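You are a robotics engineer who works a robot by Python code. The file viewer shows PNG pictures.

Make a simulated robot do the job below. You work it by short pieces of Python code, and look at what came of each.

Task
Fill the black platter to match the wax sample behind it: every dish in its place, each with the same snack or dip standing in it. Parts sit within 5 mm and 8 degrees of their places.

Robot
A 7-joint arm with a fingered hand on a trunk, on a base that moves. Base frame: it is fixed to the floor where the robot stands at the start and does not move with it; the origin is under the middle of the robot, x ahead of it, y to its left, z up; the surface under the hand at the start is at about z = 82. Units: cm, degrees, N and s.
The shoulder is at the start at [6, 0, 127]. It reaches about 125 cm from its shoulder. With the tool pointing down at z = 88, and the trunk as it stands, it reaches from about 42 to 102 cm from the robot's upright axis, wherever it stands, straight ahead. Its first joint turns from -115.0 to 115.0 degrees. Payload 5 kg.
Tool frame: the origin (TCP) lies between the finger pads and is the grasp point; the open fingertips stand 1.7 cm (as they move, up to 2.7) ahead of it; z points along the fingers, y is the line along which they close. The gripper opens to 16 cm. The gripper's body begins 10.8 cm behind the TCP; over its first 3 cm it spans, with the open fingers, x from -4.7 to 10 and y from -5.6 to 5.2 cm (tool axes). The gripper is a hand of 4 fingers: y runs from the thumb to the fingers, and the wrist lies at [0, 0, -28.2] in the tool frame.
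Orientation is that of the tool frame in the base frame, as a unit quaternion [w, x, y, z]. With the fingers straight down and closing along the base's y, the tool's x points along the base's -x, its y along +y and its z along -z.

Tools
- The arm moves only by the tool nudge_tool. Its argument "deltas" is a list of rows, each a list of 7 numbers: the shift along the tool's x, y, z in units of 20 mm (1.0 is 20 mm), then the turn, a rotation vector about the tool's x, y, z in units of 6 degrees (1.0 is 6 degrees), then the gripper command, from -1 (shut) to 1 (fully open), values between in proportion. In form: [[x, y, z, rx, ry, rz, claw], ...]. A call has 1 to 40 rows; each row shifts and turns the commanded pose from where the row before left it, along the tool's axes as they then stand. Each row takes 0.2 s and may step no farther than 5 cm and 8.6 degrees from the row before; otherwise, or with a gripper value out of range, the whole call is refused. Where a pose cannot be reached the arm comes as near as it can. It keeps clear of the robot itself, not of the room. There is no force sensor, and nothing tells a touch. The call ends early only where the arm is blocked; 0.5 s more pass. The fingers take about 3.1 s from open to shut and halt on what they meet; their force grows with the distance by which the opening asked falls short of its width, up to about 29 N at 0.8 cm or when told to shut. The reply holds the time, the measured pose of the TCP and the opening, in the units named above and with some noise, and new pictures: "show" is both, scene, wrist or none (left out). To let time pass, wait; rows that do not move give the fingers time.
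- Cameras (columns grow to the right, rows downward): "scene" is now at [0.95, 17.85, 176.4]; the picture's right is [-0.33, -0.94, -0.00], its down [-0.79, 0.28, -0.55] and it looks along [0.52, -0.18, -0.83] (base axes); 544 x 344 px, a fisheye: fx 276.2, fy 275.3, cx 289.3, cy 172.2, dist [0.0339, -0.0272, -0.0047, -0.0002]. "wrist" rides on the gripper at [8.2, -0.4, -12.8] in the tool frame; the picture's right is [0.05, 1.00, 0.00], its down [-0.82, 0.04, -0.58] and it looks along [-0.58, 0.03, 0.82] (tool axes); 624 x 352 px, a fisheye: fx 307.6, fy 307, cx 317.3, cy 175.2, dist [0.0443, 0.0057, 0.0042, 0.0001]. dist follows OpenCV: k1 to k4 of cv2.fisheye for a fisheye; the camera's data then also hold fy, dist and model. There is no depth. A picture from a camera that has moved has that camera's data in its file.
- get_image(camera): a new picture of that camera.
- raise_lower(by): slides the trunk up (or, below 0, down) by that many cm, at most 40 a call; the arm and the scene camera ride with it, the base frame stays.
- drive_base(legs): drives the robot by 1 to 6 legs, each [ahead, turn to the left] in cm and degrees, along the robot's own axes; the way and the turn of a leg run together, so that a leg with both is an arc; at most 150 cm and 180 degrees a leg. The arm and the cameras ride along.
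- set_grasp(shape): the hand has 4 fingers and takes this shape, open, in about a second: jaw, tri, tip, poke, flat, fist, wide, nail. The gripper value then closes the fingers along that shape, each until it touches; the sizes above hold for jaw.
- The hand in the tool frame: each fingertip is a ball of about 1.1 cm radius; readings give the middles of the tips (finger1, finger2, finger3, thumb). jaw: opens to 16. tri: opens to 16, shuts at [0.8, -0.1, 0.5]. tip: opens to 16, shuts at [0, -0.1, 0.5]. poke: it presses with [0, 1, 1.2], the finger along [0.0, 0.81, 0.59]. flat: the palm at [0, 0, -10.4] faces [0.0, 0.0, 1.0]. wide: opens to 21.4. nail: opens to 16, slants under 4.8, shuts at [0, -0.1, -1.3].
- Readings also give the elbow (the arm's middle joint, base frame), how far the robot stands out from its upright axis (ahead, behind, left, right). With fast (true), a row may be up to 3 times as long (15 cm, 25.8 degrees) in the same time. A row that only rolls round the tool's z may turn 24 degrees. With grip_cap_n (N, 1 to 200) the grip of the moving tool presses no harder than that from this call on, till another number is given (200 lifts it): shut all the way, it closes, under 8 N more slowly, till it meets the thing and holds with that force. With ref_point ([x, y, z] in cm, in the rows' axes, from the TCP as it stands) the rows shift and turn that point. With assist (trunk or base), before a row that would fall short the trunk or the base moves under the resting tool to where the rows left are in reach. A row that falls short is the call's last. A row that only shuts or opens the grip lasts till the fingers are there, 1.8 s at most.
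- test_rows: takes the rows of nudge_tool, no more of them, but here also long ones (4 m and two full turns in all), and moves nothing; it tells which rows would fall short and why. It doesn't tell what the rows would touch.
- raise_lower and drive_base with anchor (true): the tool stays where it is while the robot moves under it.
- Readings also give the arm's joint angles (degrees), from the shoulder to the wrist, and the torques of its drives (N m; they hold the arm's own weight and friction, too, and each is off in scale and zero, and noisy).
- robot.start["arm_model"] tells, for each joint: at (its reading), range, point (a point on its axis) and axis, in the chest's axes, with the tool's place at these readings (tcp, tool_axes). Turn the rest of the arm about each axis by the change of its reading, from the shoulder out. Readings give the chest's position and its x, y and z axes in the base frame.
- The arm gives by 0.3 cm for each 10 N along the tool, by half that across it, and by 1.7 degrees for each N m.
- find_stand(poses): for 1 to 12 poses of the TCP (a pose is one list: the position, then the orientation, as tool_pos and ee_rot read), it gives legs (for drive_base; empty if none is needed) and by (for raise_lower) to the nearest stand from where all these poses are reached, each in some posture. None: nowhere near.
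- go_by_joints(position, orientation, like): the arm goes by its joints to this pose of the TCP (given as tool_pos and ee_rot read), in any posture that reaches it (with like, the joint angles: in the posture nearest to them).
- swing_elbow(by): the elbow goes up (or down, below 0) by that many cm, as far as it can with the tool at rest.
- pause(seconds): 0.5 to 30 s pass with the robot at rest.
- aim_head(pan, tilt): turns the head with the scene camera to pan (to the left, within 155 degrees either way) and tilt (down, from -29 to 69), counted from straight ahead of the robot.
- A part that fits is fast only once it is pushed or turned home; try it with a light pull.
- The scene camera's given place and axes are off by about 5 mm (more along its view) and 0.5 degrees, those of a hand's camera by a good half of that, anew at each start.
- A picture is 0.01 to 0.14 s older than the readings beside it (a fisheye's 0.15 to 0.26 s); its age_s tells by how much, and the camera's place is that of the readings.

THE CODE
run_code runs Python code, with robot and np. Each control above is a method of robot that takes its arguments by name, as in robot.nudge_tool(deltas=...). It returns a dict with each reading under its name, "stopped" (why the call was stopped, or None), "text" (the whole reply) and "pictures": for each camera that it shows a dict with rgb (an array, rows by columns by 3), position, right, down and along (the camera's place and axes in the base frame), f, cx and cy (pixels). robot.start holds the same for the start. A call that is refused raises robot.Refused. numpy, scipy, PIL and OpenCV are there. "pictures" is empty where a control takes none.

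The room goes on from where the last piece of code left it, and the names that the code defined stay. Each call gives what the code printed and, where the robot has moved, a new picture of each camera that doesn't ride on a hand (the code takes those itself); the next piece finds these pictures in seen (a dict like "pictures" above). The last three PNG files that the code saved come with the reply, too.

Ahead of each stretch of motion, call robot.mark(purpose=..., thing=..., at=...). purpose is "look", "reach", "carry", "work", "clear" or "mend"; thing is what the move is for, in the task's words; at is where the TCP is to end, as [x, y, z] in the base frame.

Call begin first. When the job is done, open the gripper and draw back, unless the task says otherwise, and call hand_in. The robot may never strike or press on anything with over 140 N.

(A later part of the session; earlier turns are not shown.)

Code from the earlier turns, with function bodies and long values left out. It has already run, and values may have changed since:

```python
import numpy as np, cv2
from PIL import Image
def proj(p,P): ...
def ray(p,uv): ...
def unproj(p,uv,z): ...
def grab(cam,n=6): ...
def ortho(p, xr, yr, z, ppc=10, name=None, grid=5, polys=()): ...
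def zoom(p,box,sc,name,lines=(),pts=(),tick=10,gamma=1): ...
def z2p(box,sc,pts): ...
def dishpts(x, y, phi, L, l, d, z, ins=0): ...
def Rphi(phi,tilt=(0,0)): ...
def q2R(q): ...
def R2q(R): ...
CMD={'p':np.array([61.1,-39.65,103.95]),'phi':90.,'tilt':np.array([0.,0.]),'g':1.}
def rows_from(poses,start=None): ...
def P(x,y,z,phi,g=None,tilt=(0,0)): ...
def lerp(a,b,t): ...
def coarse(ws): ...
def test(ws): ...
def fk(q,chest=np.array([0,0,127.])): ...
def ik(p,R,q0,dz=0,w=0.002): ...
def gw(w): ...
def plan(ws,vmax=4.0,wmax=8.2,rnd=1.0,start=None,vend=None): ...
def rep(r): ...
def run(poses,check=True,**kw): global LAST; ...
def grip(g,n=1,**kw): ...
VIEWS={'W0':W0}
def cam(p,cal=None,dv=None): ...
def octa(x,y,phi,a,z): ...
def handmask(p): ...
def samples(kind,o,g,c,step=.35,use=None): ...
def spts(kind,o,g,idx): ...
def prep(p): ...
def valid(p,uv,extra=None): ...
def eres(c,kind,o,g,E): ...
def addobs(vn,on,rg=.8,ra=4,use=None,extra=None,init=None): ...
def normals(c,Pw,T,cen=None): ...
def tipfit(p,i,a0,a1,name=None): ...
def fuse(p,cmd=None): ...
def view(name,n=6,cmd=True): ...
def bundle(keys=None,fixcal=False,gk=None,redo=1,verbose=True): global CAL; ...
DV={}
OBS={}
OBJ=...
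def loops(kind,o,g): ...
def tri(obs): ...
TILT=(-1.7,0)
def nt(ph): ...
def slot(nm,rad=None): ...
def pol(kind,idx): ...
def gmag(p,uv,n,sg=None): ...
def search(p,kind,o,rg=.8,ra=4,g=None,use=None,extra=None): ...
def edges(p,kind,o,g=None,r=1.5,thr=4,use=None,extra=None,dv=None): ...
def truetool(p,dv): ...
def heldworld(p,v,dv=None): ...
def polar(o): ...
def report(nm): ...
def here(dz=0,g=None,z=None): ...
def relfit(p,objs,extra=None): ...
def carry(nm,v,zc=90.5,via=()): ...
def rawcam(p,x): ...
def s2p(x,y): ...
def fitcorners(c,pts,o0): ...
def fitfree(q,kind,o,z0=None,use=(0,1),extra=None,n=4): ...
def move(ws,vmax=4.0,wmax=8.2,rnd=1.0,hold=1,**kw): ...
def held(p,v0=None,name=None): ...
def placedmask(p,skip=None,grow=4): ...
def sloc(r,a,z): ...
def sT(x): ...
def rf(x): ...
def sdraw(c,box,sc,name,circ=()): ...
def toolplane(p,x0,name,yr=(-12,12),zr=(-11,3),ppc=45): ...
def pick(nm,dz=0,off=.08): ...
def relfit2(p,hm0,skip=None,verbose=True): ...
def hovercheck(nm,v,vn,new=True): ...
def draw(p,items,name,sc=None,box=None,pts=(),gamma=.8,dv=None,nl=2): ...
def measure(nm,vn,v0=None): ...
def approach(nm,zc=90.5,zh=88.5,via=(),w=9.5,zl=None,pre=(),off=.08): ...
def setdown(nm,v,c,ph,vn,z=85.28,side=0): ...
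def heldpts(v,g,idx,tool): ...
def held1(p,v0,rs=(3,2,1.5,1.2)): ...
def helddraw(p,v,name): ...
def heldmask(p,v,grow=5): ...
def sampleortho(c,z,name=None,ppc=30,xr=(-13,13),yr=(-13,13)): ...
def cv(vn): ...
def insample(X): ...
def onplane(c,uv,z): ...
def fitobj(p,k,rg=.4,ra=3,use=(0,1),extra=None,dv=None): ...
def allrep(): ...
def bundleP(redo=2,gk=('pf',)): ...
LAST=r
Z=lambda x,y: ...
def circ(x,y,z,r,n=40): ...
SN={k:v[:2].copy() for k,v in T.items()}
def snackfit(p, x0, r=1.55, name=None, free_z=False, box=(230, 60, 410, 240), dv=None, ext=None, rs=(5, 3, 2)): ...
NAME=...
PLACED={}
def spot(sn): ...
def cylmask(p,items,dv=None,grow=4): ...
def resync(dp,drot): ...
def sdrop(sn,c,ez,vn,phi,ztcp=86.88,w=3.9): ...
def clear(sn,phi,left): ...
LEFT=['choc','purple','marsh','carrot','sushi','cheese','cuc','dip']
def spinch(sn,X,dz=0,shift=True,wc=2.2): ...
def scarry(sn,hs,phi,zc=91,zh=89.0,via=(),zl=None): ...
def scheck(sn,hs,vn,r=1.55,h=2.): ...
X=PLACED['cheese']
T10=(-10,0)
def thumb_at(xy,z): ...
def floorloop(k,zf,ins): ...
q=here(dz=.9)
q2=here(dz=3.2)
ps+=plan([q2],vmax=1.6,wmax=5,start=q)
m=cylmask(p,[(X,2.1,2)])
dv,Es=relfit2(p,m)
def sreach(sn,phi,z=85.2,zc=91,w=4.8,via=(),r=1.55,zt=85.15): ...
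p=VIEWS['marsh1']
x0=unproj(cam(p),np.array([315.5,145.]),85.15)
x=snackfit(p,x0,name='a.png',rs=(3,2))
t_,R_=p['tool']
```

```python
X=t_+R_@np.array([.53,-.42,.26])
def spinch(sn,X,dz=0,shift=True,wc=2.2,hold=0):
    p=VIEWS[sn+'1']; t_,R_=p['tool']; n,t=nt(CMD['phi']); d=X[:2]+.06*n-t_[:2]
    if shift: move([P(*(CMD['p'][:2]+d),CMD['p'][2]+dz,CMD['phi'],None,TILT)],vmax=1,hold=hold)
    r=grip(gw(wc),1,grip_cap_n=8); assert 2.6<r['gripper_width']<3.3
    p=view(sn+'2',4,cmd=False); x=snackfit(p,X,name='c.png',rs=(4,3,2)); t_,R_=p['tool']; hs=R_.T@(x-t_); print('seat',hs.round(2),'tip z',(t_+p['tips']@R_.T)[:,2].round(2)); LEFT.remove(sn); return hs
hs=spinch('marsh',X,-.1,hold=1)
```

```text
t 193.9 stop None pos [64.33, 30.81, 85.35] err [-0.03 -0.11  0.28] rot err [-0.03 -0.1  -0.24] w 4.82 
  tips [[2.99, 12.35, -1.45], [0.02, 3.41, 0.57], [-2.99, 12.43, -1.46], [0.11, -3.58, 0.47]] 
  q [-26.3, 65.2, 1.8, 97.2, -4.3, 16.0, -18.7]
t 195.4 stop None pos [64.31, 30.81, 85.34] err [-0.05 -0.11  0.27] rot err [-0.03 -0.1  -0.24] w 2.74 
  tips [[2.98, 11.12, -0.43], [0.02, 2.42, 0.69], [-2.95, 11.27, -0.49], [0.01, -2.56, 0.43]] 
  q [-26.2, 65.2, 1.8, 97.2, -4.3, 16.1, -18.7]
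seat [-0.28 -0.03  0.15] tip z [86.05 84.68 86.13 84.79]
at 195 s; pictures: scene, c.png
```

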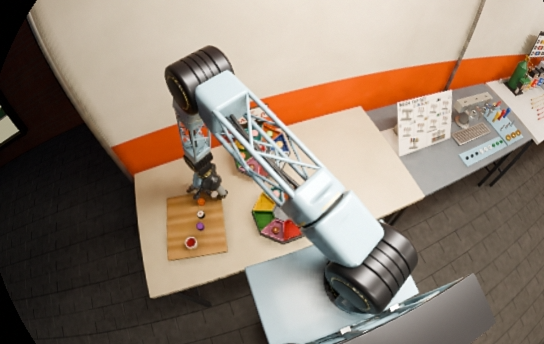

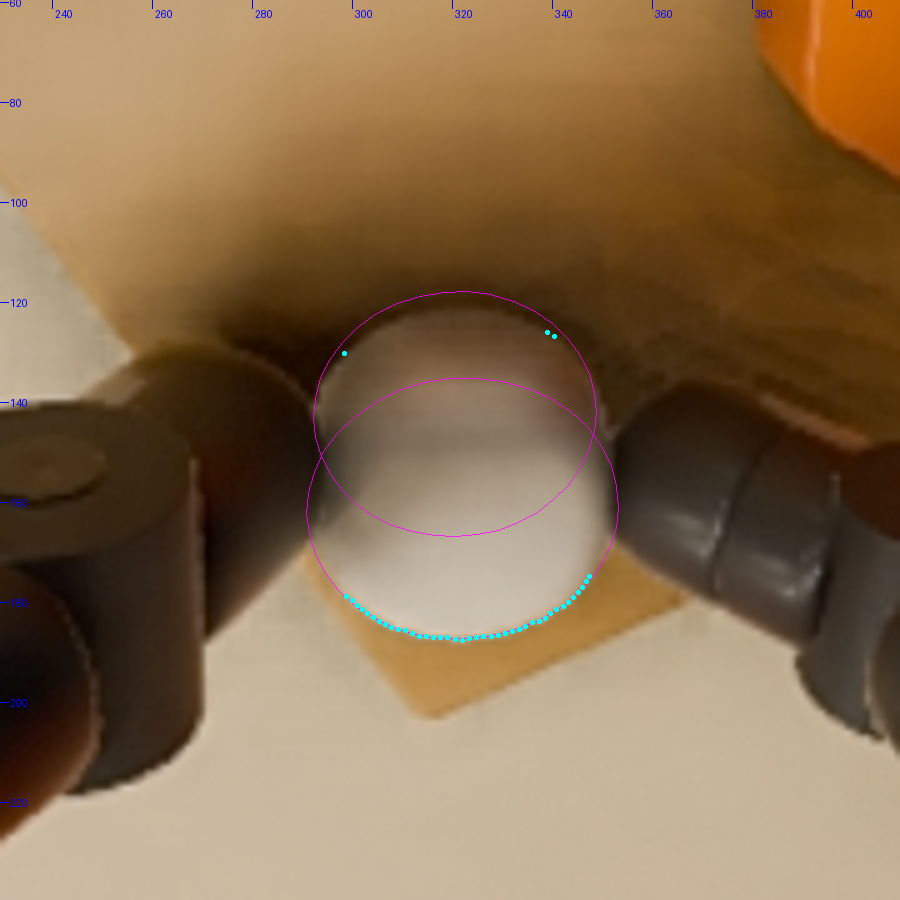

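```python
hs=np.array([-.33,-.03,.15])
scarry('marsh',hs,57); c,ez=scheck('marsh',hs,'marsh3')
draw(VIEWS['marsh3'],[OBJ['plat']]+[OBJ[k] for k in OBJ if k.endswith('P')],'b.png',box=(0,0,624,352),gamma=.6,dv=DV['marsh3'],sc=2.3)
```

```text
t 198.9 stop None pos [38.02, 3.68, 89.1] err [ 0.02 -0.25  0.1 ] rot err [ 0.09  0.   -0.24] w 2.74 
  tips [[2.91, 9.52, 0.48], [0.02, 2.42, 0.69], [-3.06, 10.02, 0.33], [0.01, -2.56, 0.43]] 
  q [-12.5, 58.5, -6.3, 143.6, -16.7, -23.9, -32.1]
seat [-0.33 -0.03  0.15] -> [-0.43  0.    0.15]
dv [-0.01 -0.11  0.17 -0.01 -0.   -0.09] [541, 544, 530, 468, 540] {'plat': (60, 0.23), 'blueP': (91, 0.22), 'greenP': (31, 0.25), 'tealP': (56, 0.52), 'yellowP': (7, 0.35), 'pinkP': (43, 0.55), 'redP': (75, 0.22), 'orangeP': (144, 0.47), 'whiteP': (62, 0.2), 'ctrP': (77, 0.21)}
off [-0.11 -0.22] tcp z 89.15 read 89.1 cmd 89.0
at 199 s; pictures: scene, c.png, b.png
```

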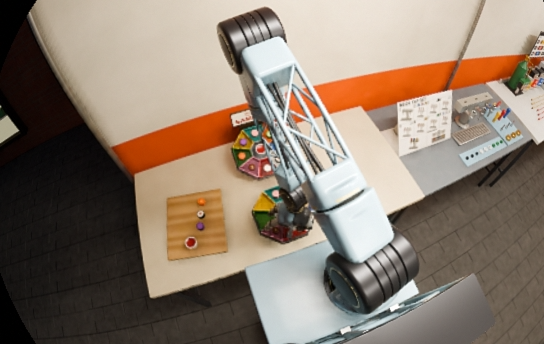

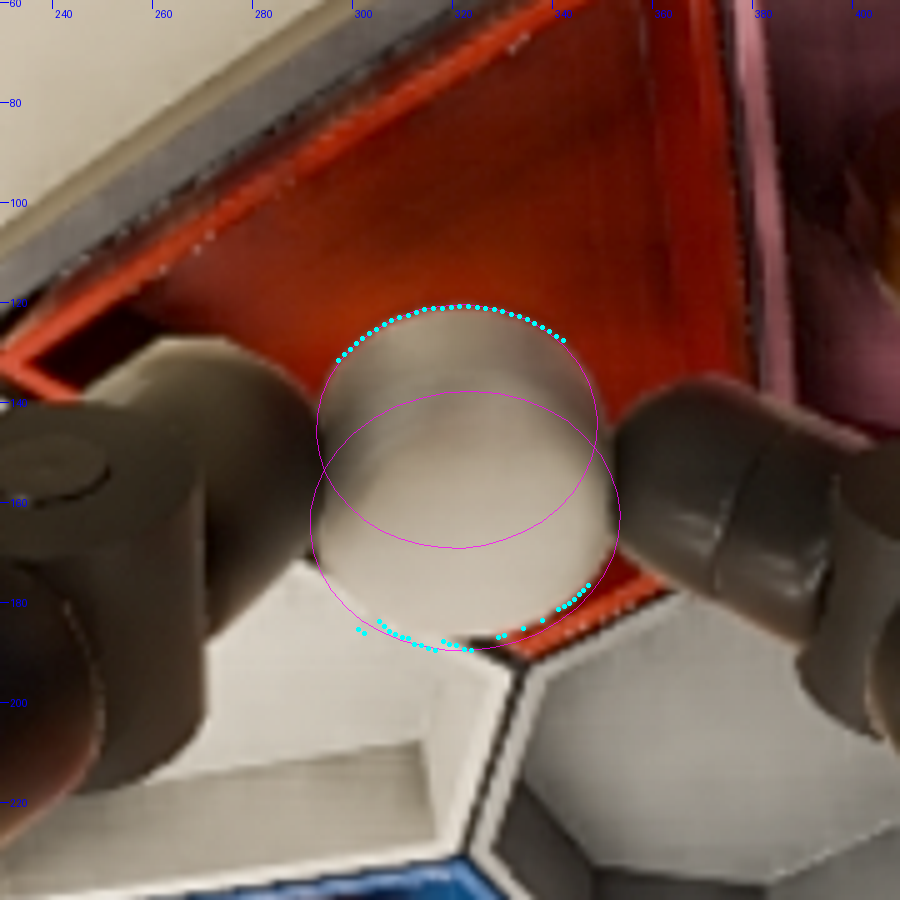

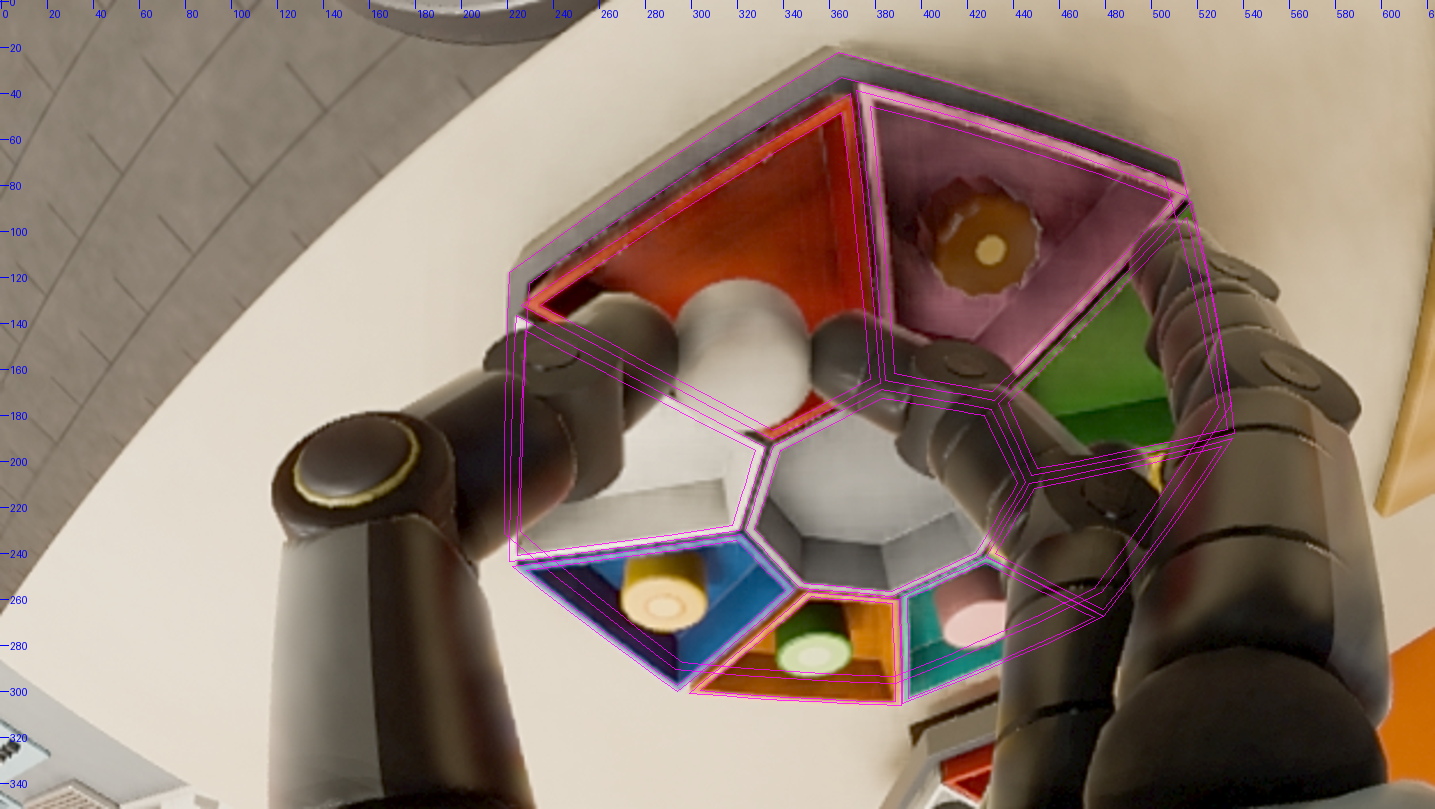

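```python
c3=cv('marsh3')
for sn,obs_ in dict(choc=[(c3,(430.5,107.8)),(cv('choc4'),(318.7,139.2))],cheese=[(c3,(287.4,263)),(cv('ch7'),(269.8,117.7))],cuc=[(c3,(353.3,283)),(cv('cuc4'),(321.6,139.8))]).items():
    X,e=tri(obs_); print(sn,X.round(2),e,(X[:2]-spot(sn)).round(2))
def sdrop(sn,hs,c,ez,vn,phi,ztcp=87.08,w=3.8,r=1.55,h=2.):
    tg=CMD['p'][:2]+(spot(sn)-c[:2])*.9
    move([P(*tg,ztcp-ez,phi,None,TILT)],vmax=1.0,hold=2)
    p=view(vn+'a',4,cmd=False); t_,R_=p['tool']; dv,Es=relfit2(p,cylmask(p,[(t_+R_@hs,r,h)])); t2,R2=truetool(p,dv); d=spot(sn)-(t2+R2@hs)[:2]; print('before opening off',(-d).round(2),'z',t2[2].round(2))
    if np.hypot(*d)>.2:
        q=here(); q['p'][:2]+=d; run([q,q],check=False)
    robot.mark(purpose='clear',thing=NAME[sn],at=[*tg,91])
    grip(gw(w))
    p=view(vn,4,cmd=False); zt=85.15 if sn!='dip' else 86.3
    m=cylmask(p,[(np.r_[spot(sn),zt],r+.35,h)]); dv,Es=relfit2(p,m); DV[vn]=dv
    for o in Es: OBS[vn,o]=Es[o]
    if sn!='dip':
        x=snackfit(p,np.r_[spot(sn),zt],name='a.png',dv=dv,rs=(8,4,2)); PLACED[sn]=x; d=x[:2]-spot(sn); print(sn,'off',d.round(2),np.hypot(*d).round(2))
    draw(p,[OBJ['plat']]+[OBJ[k] for k in OBJ if k.endswith('P')],'b.png',box=(0,0,624,352),gamma=.6,dv=dv,sc=2.3)
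hs=np.array([-.36,-.02,.15]); c[:2]+=(Rphi(57)@np.array([-.03,.01,0]))[:2]
sdrop('marsh',hs,c,.12,'marsh4',57,w=3.7)
```

```text
choc [40.34 10.08 85.12] [array([0., 0.]), array([ 0., -0.])] [-0.22 -0.09]
cheese [47.66 -5.2  85.08] [array([ 0.1, -0.1]), array([-0.2,  0.1])] [-0.03 -0.27]
cuc [53.97 -1.91 84.81] [array([0.4, 0.1]), array([-0.6, -0.4])] [-0.07 -0.13]
t 200.3 stop None pos [38.08, 3.98, 86.9] err [ 0.01 -0.16 -0.06] rot err [-0.02  0.03 -0.24] w 2.74 
  tips [[2.91, 9.52, 0.48], [0.02, 2.42, 0.69], [-3.06, 10.02, 0.33], [0.01, -2.56, 0.43]] 
  q [-12.6, 61.7, -5.8, 141.7, -15.1, -25.1, -33.1]
dv [ 0.04 -0.15  0.18 -0.05 -0.01 -0.06] [524, 503, 528, 472, 534] {'plat': (60, 0.24), 'blueP': (97, 0.22), 'greenP': (15, 0.39), 'tealP': (52, 0.59), 'pinkP': (49, 0.8), 'redP': (90, 0.22), 'orangeP': (146, 0.42), 'whiteP': (80, 0.22), 'ctrP': (86, 0.19)}
before opening off [-0.03  0.03] z 86.96
t 201.7 stop None pos [38.09, 3.98, 86.91] err [ 0.02 -0.16 -0.05] rot err [-0.02  0.03 -0.24] w 3.56 
  tips [[3.04, 10.26, 0.15], [-0.06, 2.8, 0.66], [-2.97, 10.68, -0.13], [0.01, -2.99, 0.45]] 
  q [-12.6, 61.6, -5.8, 141.7, -15.1, -25.1, -33.2]
dv [ 0.07 -0.15  0.15 -0.04  0.02 -0.03] [517, 489, 504, 502, 525] {'plat': (60, 0.29), 'blueP': (96, 0.25), 'greenP': (20, 0.3), 'tealP': (54, 0.49), 'pinkP': (32, 0.46), 'redP': (77, 0.35), 'orangeP': (144, 0.53), 'whiteP': (85, 0.23), 'ctrP': (89, 0.23)}
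marsh off [ 0.08 -0.08] 0.11
at 202 s; pictures: scene, a.png, b.png
```

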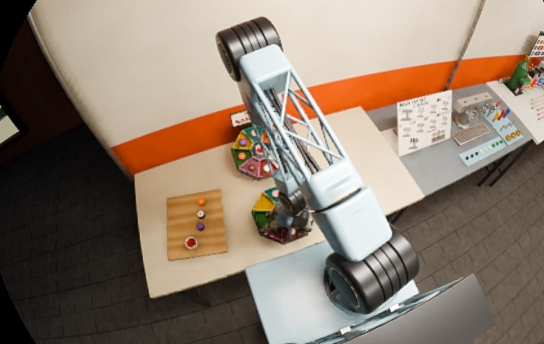

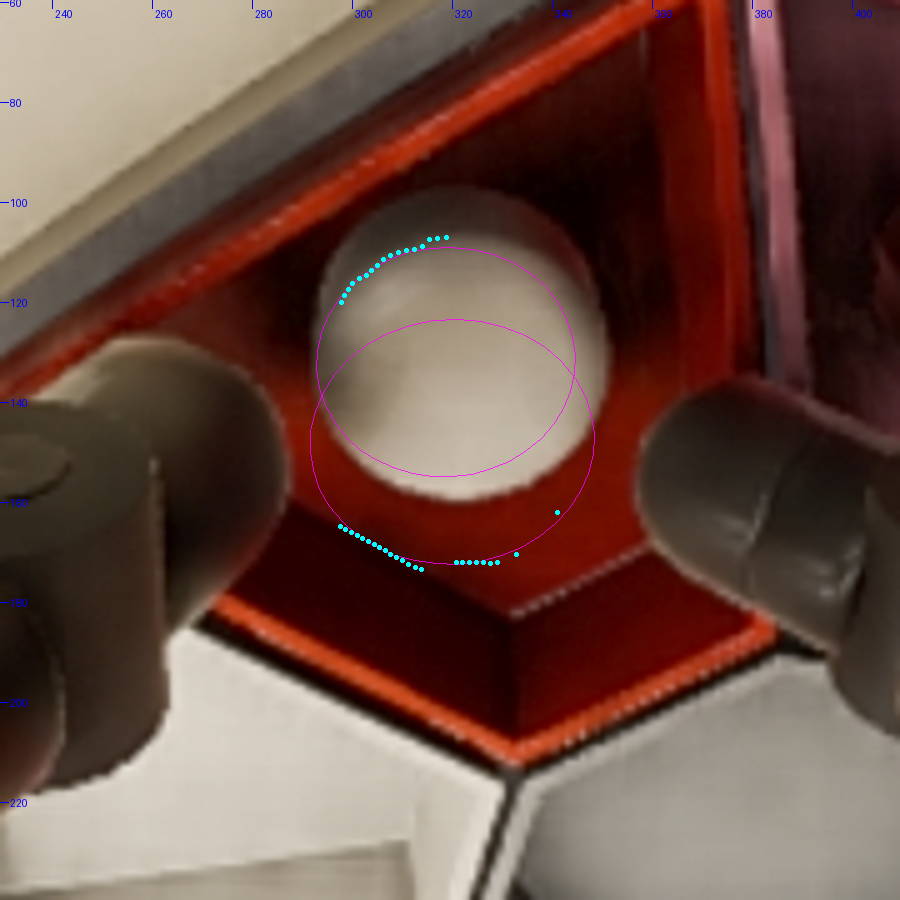

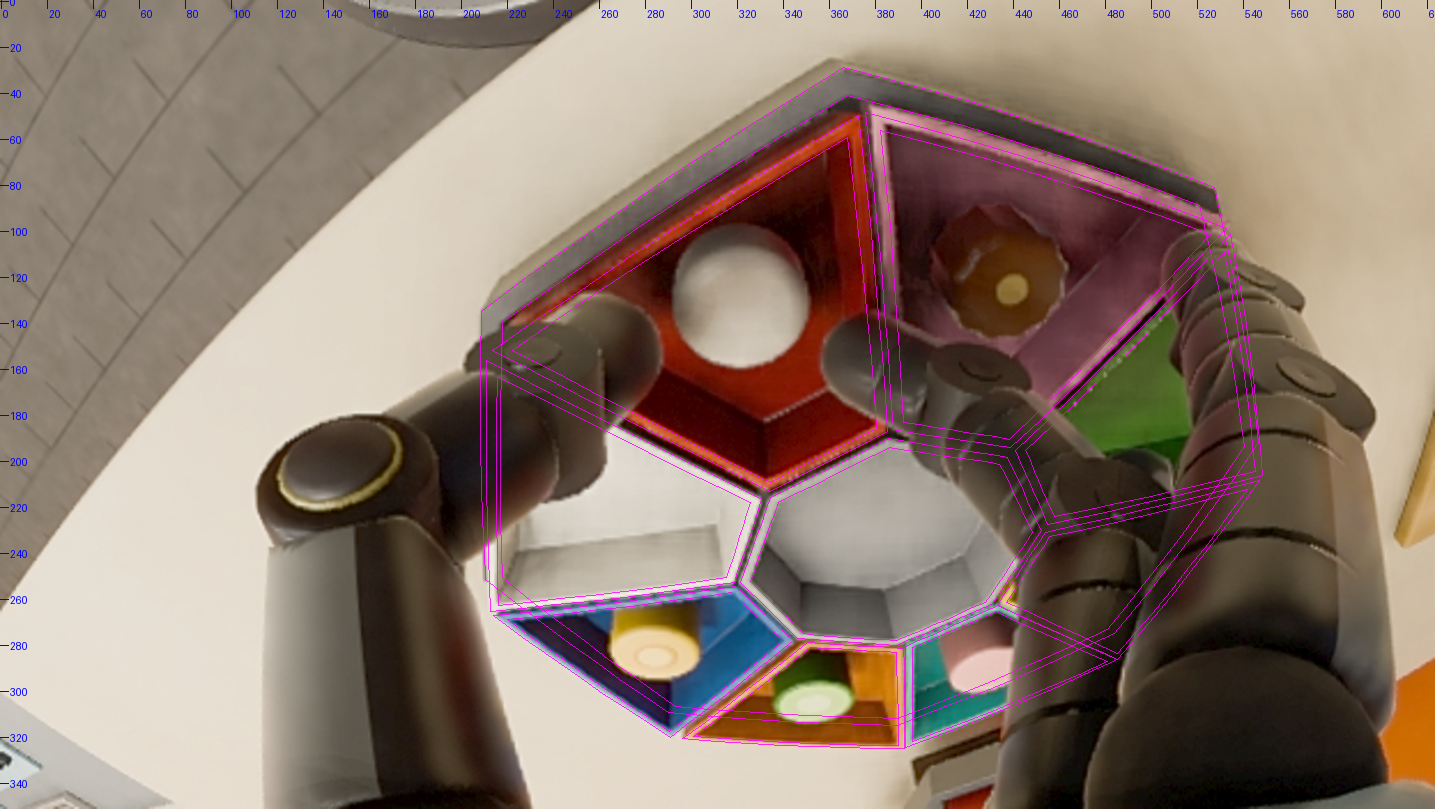

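```python
p=VIEWS['marsh4']; x0=unproj(cv('marsh4'),np.array([321.7,135.5]),85.1); x=snackfit(p,x0,name='c.png',dv=DV['marsh4'],rs=(2.5,2)); X=(x+x0)/2; print(x0,x,X[:2]-spot('marsh'))
t2,R2=truetool(p,DV['marsh4']); err=t2-CMD['p']; print(err)
TH=np.array([0,-3.0,.44]); R10=Rphi(57,T10)
def thumb_at(xy,z): return np.r_[xy,z]-R10@TH-np.r_[err[:2],0]
dd=spot('marsh')-X[:2]; a=X[:2]-dd/np.linalg.norm(dd)*.15
robot.mark(purpose='mend',thing='marshmallow',at=list(thumb_at(a,86.6)))
move([P(*thumb_at(a,87.3),57,None,T10),P(*thumb_at(a,86.85),57,None,T10)],vmax=1.3,wmax=4,rnd=.5,hold=2)
p=view('m5',4,cmd=False); m=cylmask(p,[(X,1.9,2)]); dv,Es=relfit2(p,m); DV['m5']=dv; t2,R2=truetool(p,dv); print((t2+p['tips']@R2.T).round(2),LAST['joint torques'])
x=snackfit(p,X,name='a.png',dv=dv,box=(170,60,380,240),rs=(2,)); print(x)
```

```text
[37.648803    4.16037984 85.1       ] [37.66111444  4.1684093  85.1       ] [-0.60680134  0.43140311]
[-0.09401281 -0.1748328   0.00191603]
t 203.7 stop None pos [39.2, 6.79, 87.83] err [ 0.01 -0.05  0.03] rot err [-0.32 -0.04 -0.14] w 3.8 
  tips [[2.99, 12.01, -1.12], [0.06, 2.95, 0.54], [-3.06, 12.38, -1.36], [0.05, -3.09, 0.36]] 
  q [-8.4, 61.4, -2.9, 143.4, -18.6, -32.7, -33.4]
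dv [-0.03 -0.19  0.11 -0.11 -0.04 -0.04] [575, 409, 578, 526, 583] {'plat': (90, 0.21), 'blueP': (59, 0.3), 'greenP': (77, 0.2), 'tealP': (84, 0.7), 'yellowP': (19, 0.34), 'pinkP': (48, 0.85), 'redP': (58, 0.94), 'orangeP': (129, 0.33), 'whiteP': (45, 0.22), 'ctrP': (141, 0.2)}
[[43.01 18.01 90.92]
 [40.72  9.16 87.76]
 [48.25 14.95 91.24]
 [37.44  4.16 86.92]] [-3.67, -26.3, -2.93, 9.16, 0.3, -0.54, 0.38]
[37.76311349  4.23734217 85.1       ]
at 204 s; pictures: scene, c.png, a.png
```

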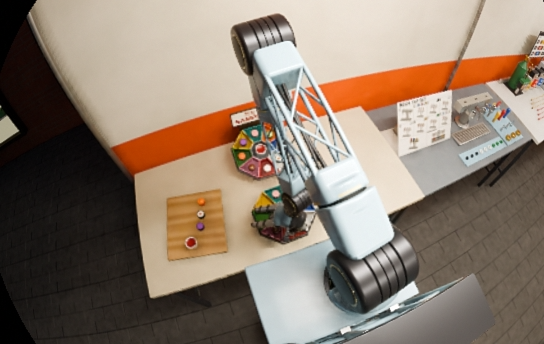

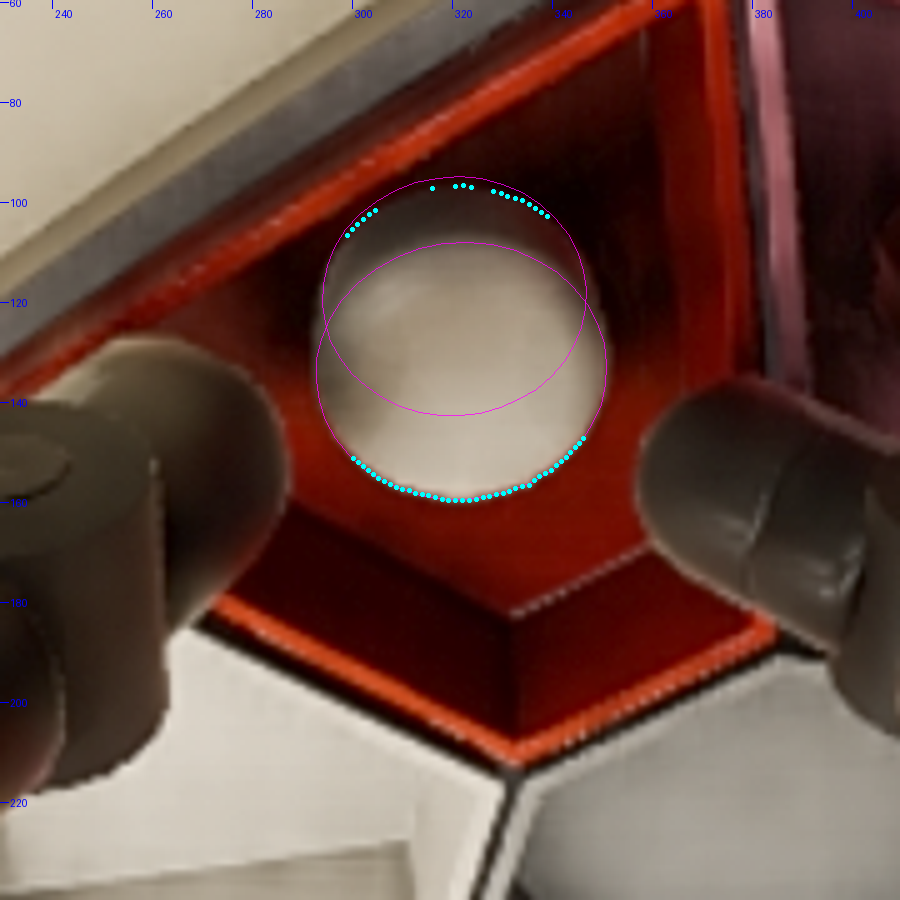

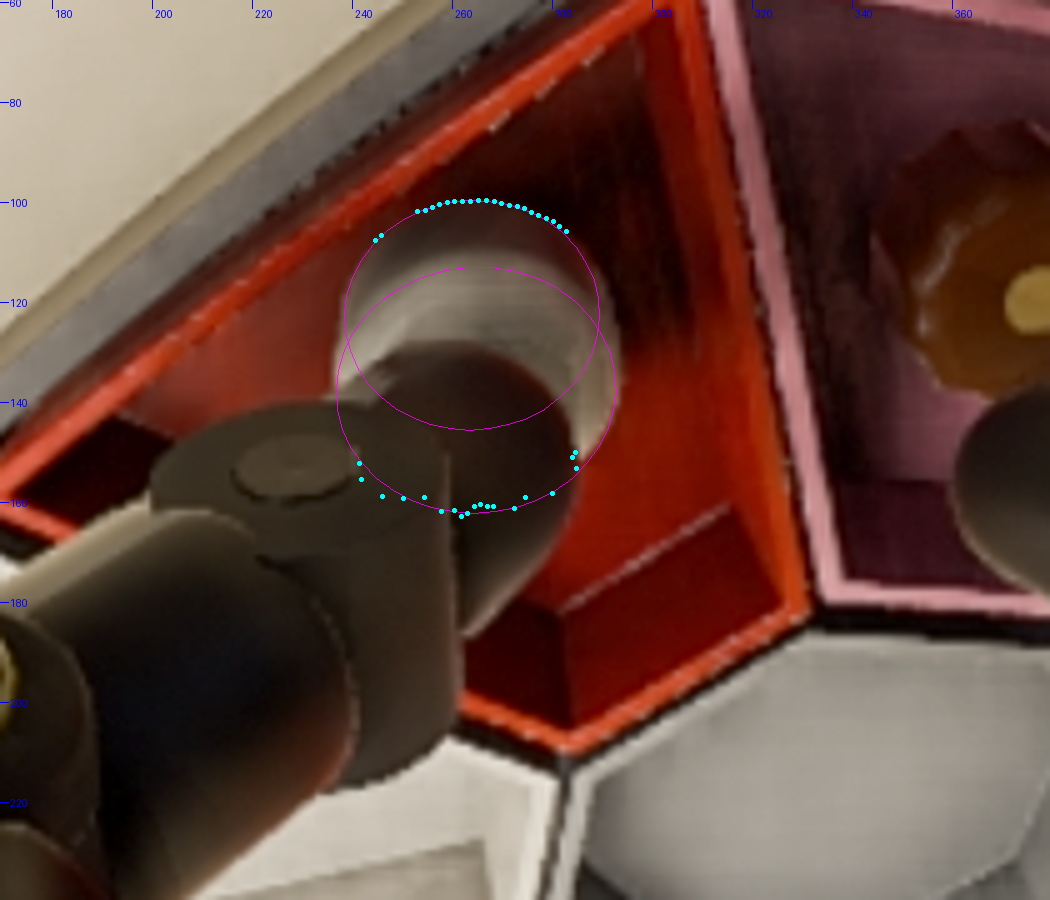

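```python
q=here(dz=-.55); run([lerp(CMD,q,.6),q,q,q],check=False); print(LAST['joint torques'])
t_=np.array(LAST['tool_pos']); R_=q2R(LAST['ee_rot']); print((t_+R_@np.array(LAST['fingertips'][3])).round(2))
```

```text
t 205.0 stop None pos [39.16, 6.76, 87.56] err [-0.03 -0.08  0.31] rot err [-0.28  0.07 -0.13] w 3.81 
  tips [[2.91, 11.69, -0.74], [0.06, 2.95, 0.54], [-3.06, 12.38, -1.36], [0.09, -2.97, 0.42]] 
  q [-8.6, 61.7, -2.9, 143.1, -18.4, -32.6, -33.3]
[-2.37, -26.92, -2.41, 6.31, 0.41, -0.37, 0.27]
[37.52  4.42 86.64]
at 205 s; pictures: scene
```

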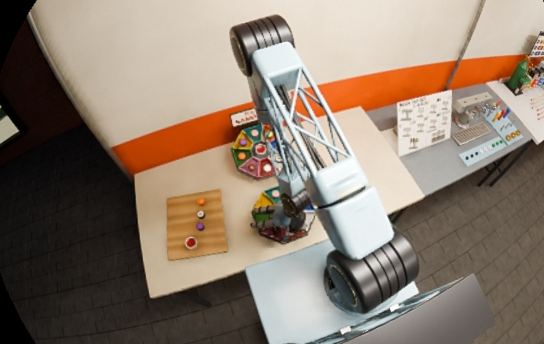

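```python
q2=here(); q2['p'][:2]+=[.64,-.5]; move([q2],vmax=.3,hold=2); print(LAST['joint torques'])
p=view('m6',4,cmd=False); m=cylmask(p,[(np.r_[spot('marsh'),85.1],2.1,2)]); dv,Es=relfit2(p,m); DV['m6']=dv; t2,R2=truetool(p,dv); print((t2+p['tips']@R2.T).round(2))
x=snackfit(p,np.r_[spot('marsh'),85.1],name='a.png',dv=dv,box=(170,60,380,240),rs=(6,3,2)); print(x,x[:2]-spot('marsh'))
```

```text
t 206.6 stop None pos [39.72, 6.23, 87.52] err [-0.11 -0.11  0.27] rot err [-0.36  0.22 -0.23] w 3.71 
  tips [[3.02, 12.48, -1.49], [0.06, 2.95, 0.54], [-3.06, 12.38, -1.36], [-0.03, -2.91, 0.35]] 
  q [-7.9, 61.4, -3.0, 142.4, -19.1, -31.4, -33.3]
[-3.91, -23.7, -3.55, 6.34, 0.86, -0.26, 0.38]
dv [ 0.02 -0.1   0.06 -0.09  0.02 -0.01] [564, 424, 572, 481, 579] {'plat': (60, 0.29), 'blueP': (63, 0.36), 'greenP': (82, 0.22), 'tealP': (74, 0.7), 'yellowP': (17, 0.45), 'pinkP': (38, 0.44), 'redP': (62, 0.45), 'orangeP': (118, 0.29), 'whiteP': (43, 0.23), 'ctrP': (131, 0.2)}
[[43.73 17.95 91.06]
 [41.23  8.75 87.49]
 [48.77 14.55 90.92]
 [38.12  3.84 86.71]]
[38.51448081  3.84271385 85.1       ] [0.25272075 0.10972239]
at 207 s; pictures: scene, a.png
```

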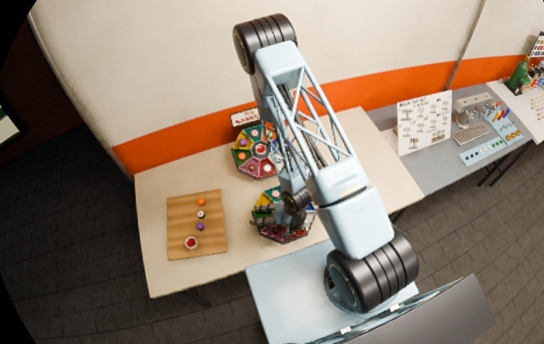

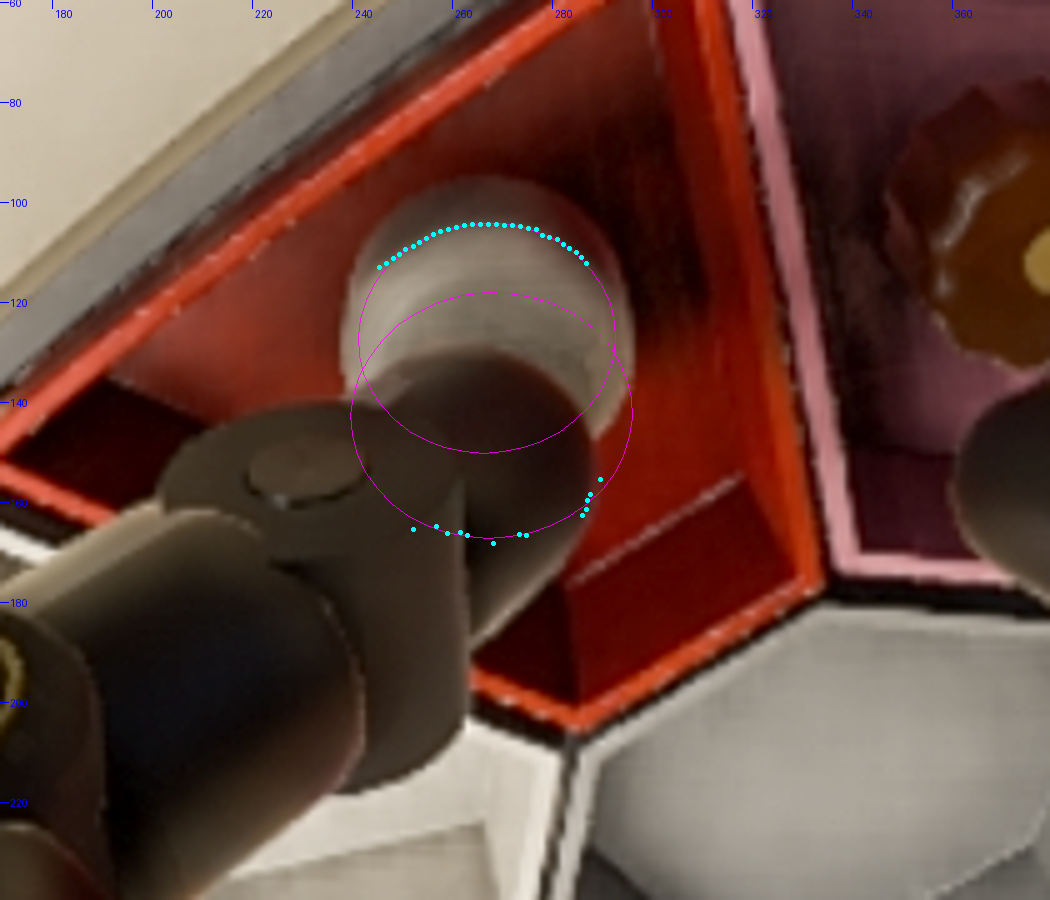

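```python
for vn,uvb in(('m5',(265,99.7)),('m6',(267,94.6))):
    p=VIEWS[vn]; dv=DV[vn]; c=cv(vn); e=unproj(c,np.array(uvb),83.25); d=e[:2]-c['position'][:2]; x=e[:2]+1.5*d/np.linalg.norm(d); print(vn,'snack',x.round(2),(x-spot('marsh')).round(2))
    m=cylmask(p,[(np.r_[x,85.1],1.7,2)])
    for k in('redP','pinkP','ctrP','whiteP','greenP'):
        sc,o,E=fitobj(p,k,rg=.35,ra=2,dv=dv,extra=m); print('  ',k,(o-OBJ[k][1]).round(2),len(E['idx']))
I=Image.new('RGB',(1500,800))
for j,vn in enumerate(('m5','m6')): I.paste(draw(VIEWS[vn],[OBJ['plat']]+[OBJ[k] for k in OBJ if k.endswith('P')],None,box=(150,20,400,280),gamma=.6,dv=DV[vn],sc=3),(750*j,0))
I.save('a.png')
```

```text
m5 snack [37.76  4.41] [-0.5   0.68]
   redP [-0.05  0.16 -0.78] 98
   pinkP [-0.11  0.19  0.2 ] 98
   ctrP [-0.02 -0.    0.03] 139
   whiteP [0.01 0.01 0.1 ] 45
   greenP [0.03 0.01 0.05] 76
m6 snack [37.99  4.32] [-0.27  0.59]
   redP [-0.02  0.13 -0.69] 112
   pinkP [-0.09  0.17  0.38] 101
   ctrP [-0.01 -0.01  0.07] 129
   whiteP [ 0.    0.   -0.09] 44
   greenP [ 0.04 -0.    0.09] 82
at 207 s; pictures: a.png
```

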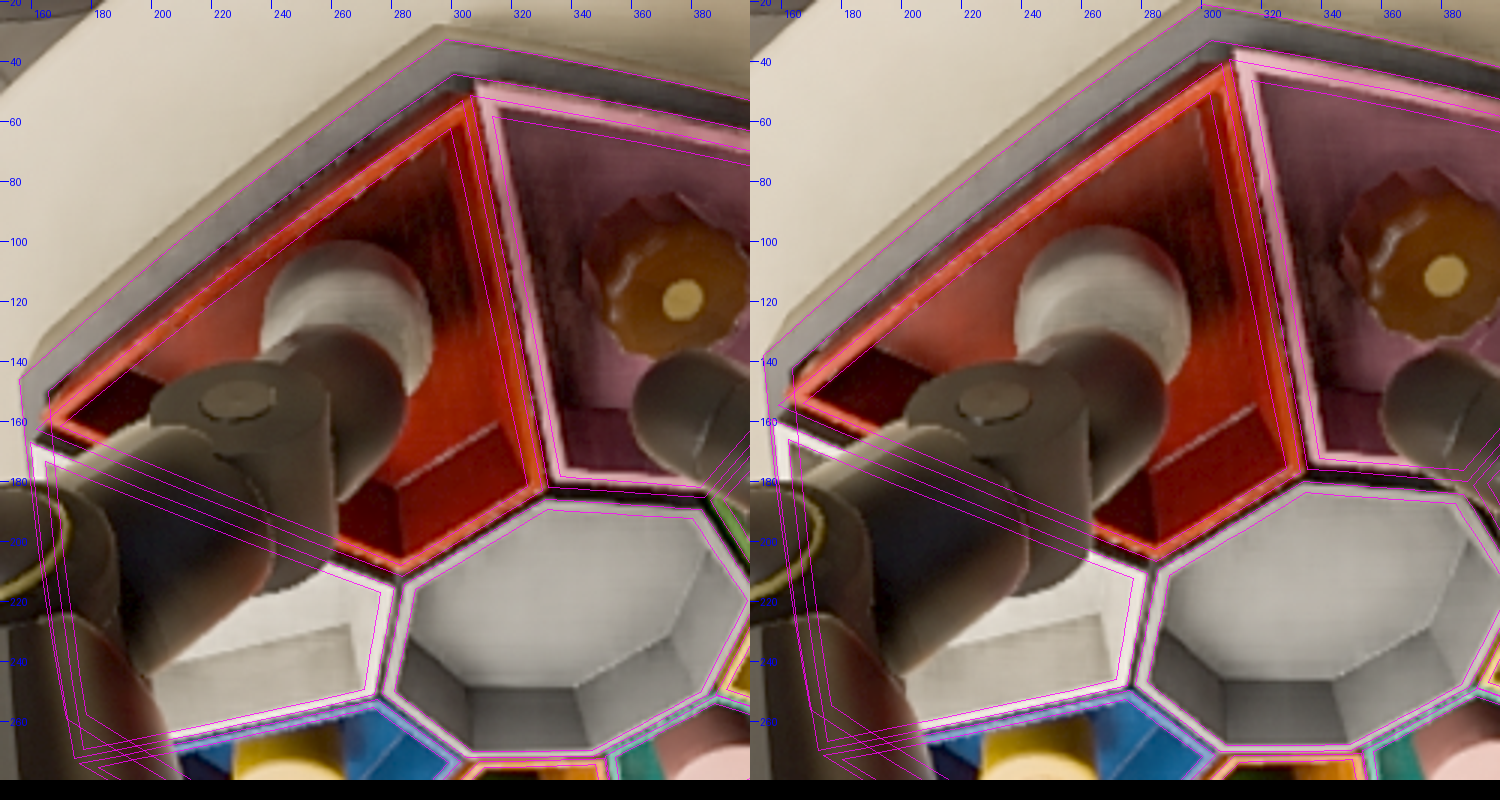

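```python
q=here(dz=-.15); q2=here(dz=-.15); q2['p'][:2]+=[.55,-.5]; move([q,q2],vmax=.3,hold=2,rnd=.3); print(LAST['joint torques'])
p=view('m7',4,cmd=False); m=cylmask(p,[(np.r_[spot('marsh'),85.1],2.1,2)]); dv,Es=relfit2(p,m); DV['m7']=dv; t2,R2=truetool(p,dv); print((t2+p['tips']@R2.T).round(2))
c=cv('m7'); s=spot('marsh'); zoom(p,(170,60,380,240),5,'a.png',[proj(c,circ(s[0],s[1],83.2,1.5)),proj(c,circ(s[0],s[1],85.0,1.5))],tick=20,gamma=.7)
```

```text
t 208.4 stop None pos [40.23, 5.76, 87.57] err [-0.15 -0.08  0.47] rot err [-0.51  0.5  -0.22] w 3.82 
  tips [[3.02, 12.48, -1.49], [0.06, 2.95, 0.54], [-3.06, 12.38, -1.36], [0.03, -3.13, 0.37]] 
  q [-7.0, 61.1, -3.1, 141.9, -20.1, -30.2, -33.1]
[-2.19, -23.73, -5.06, 4.64, 1.13, -0.32, 0.35]
dv [-0.01  0.21  0.2  -0.21  0.01 -0.08] [635, 419, 636, 557, 612] {'plat': (30, 0.05), 'blueP': (59, 0.31), 'greenP': (82, 0.43), 'tealP': (94, 0.56), 'yellowP': (39, 0.55), 'pinkP': (78, 0.26), 'redP': (118, 0.39), 'orangeP': (148, 0.54), 'whiteP': (50, 0.52), 'ctrP': (101, 0.46)}
[[44.2  17.38 91.13]
 [41.71  8.18 87.54]
 [49.25 13.98 90.97]
 [38.43  3.13 86.7 ]]
at 208 s; pictures: scene, a.png
```

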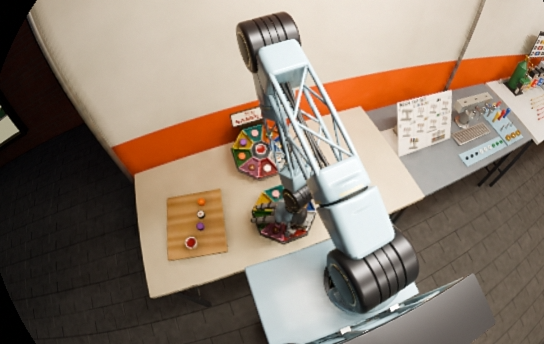

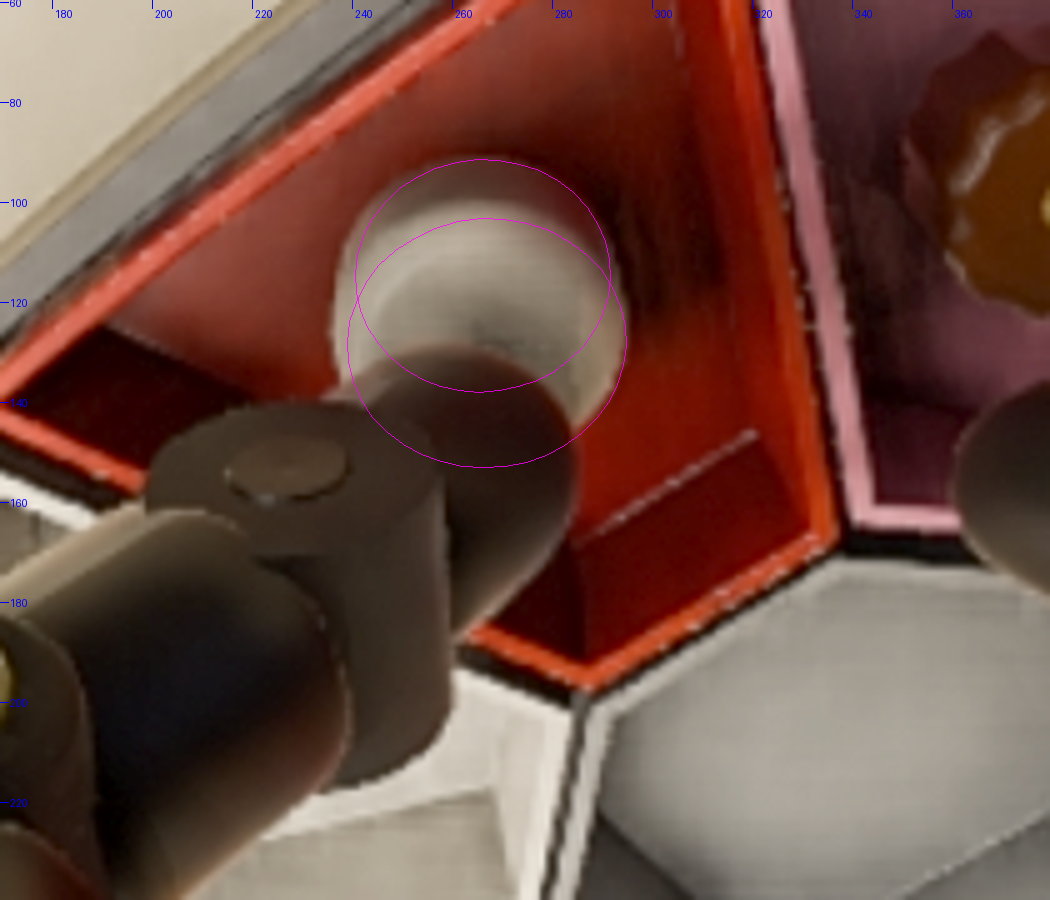

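```python
PLACED['marsh']=np.r_[spot('marsh'),85.1]
def sreach(sn,phi,z=85.17,zc=91,w=4.8,via=(),r=1.55,zt=85.15,pre=()):
    n,t=nt(phi); gp=SN[sn]+.06*n; print('clearance',round(float(clear(sn,phi,LEFT)),1))
    robot.mark(purpose='reach',thing=NAME[sn],at=[*gp,z])
    up=[here(z=zc-1.2)] if CMD['p'][2]<zc-1.6 else []
    move(up+list(via)+[P(*gp,zc,phi,gw(w),TILT),P(*gp,z,phi,gw(w),TILT)],rnd=1.4,vmax=3.6,hold=2)
    p=view(sn+'1',4,cmd=False); x=snackfit(p,[*SN[sn],zt],r=r,name='a.png',rs=(7,3,2)); t_,R_=p['tool']; hs=R_.T@(x-t_); tips=(t_+p['tips']@R_.T)
    print('snack',x.round(2),'in tool',hs.round(2),'tip z',tips[:,2].round(2)); return x,hs,tips
X=unproj(cv('marsh2'),np.array([0,0.]),85)
x,hs,tips=sreach('carrot',58,zc=91.3)
```

```text
clearance 2.8
t 212.1 stop None pos [62.98, 37.14, 85.2] err [-0.23 -0.19  0.03] rot err [ 0.31 -0.08 -0.05] w 4.8 
  tips [[3.02, 12.48, -1.49], [-0.01, 3.51, 0.53], [-3.06, 12.38, -1.36], [-0.01, -3.71, 0.42]] 
  q [-29.9, 66.4, 3.8, 93.9, -7.8, 18.2, -19.2]
snack [63.28 37.21 85.15] in tool [-0.23  0.14 -0.  ] tip z [87.07 84.74 86.93 84.59]
at 212 s; pictures: scene, a.png
```

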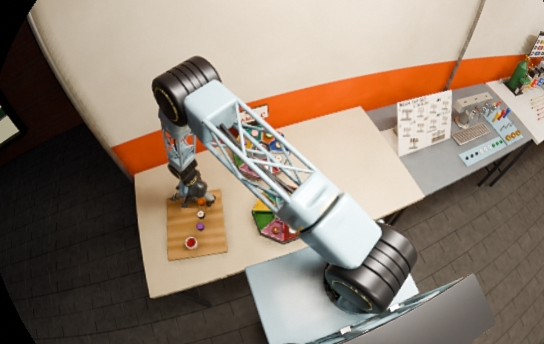

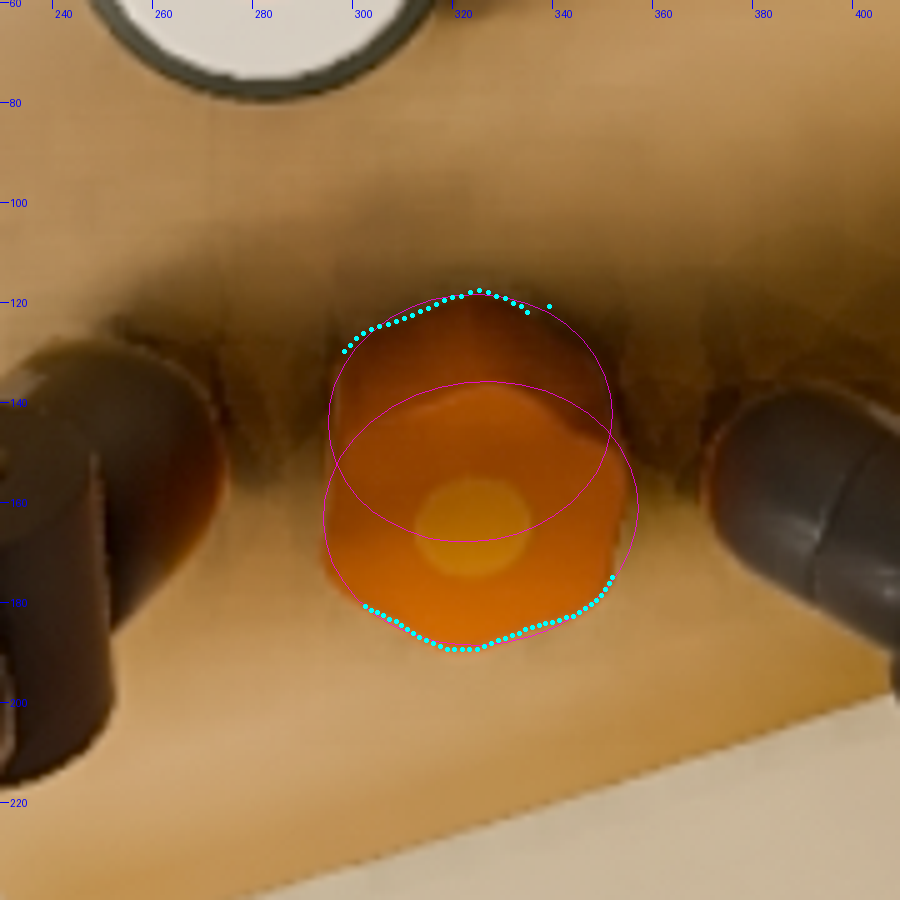

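```python
def centre(sn,X,r=1.55):
    p=VIEWS[sn+'1']; t_,R_=p['tool']; hs=R_.T@(X-t_); d=(R_@np.array([hs[0]+.01,hs[1]+.05,0]))[:2]
    q=here(); q['p'][:2]+=d; run([q,q,q],check=False)
    p=view(sn+'1',4,cmd=False); t_,R_=p['tool']; x=snackfit(p,X,r=r,name='a.png',rs=(4,2)); print('in tool',(R_.T@(x-t_)).round(2)); return x
p=VIEWS['carrot1']; X=unproj(cam(p),np.array([324.3,164.8]),85.25); t_,R_=p['tool']; print(R_.T@(X-t_)); X=(X+x)/2; X[2]=85.15
x=centre('carrot',X,1.52)
zoom(VIEWS['top1'],(590,160,624,220),12,'b.png',gamma=.7)
```

```text
[-0.18190382  0.06199442 -0.105437  ]
t 212.8 stop None pos [63.35, 37.3, 85.21] err [-0.1  -0.05  0.04] rot err [-0.1   0.16 -0.05] w 4.8 
  tips [[3.02, 12.48, -1.49], [-0.01, 3.51, 0.53], [-3.06, 12.38, -1.36], [-0.01, -3.71, 0.42]] 
  q [-30.2, 66.6, 3.5, 93.0, -7.8, 19.2, -19.1]
in tool [-0.13 -0.14  0.03]
at 213 s; pictures: scene, a.png, b.png
```

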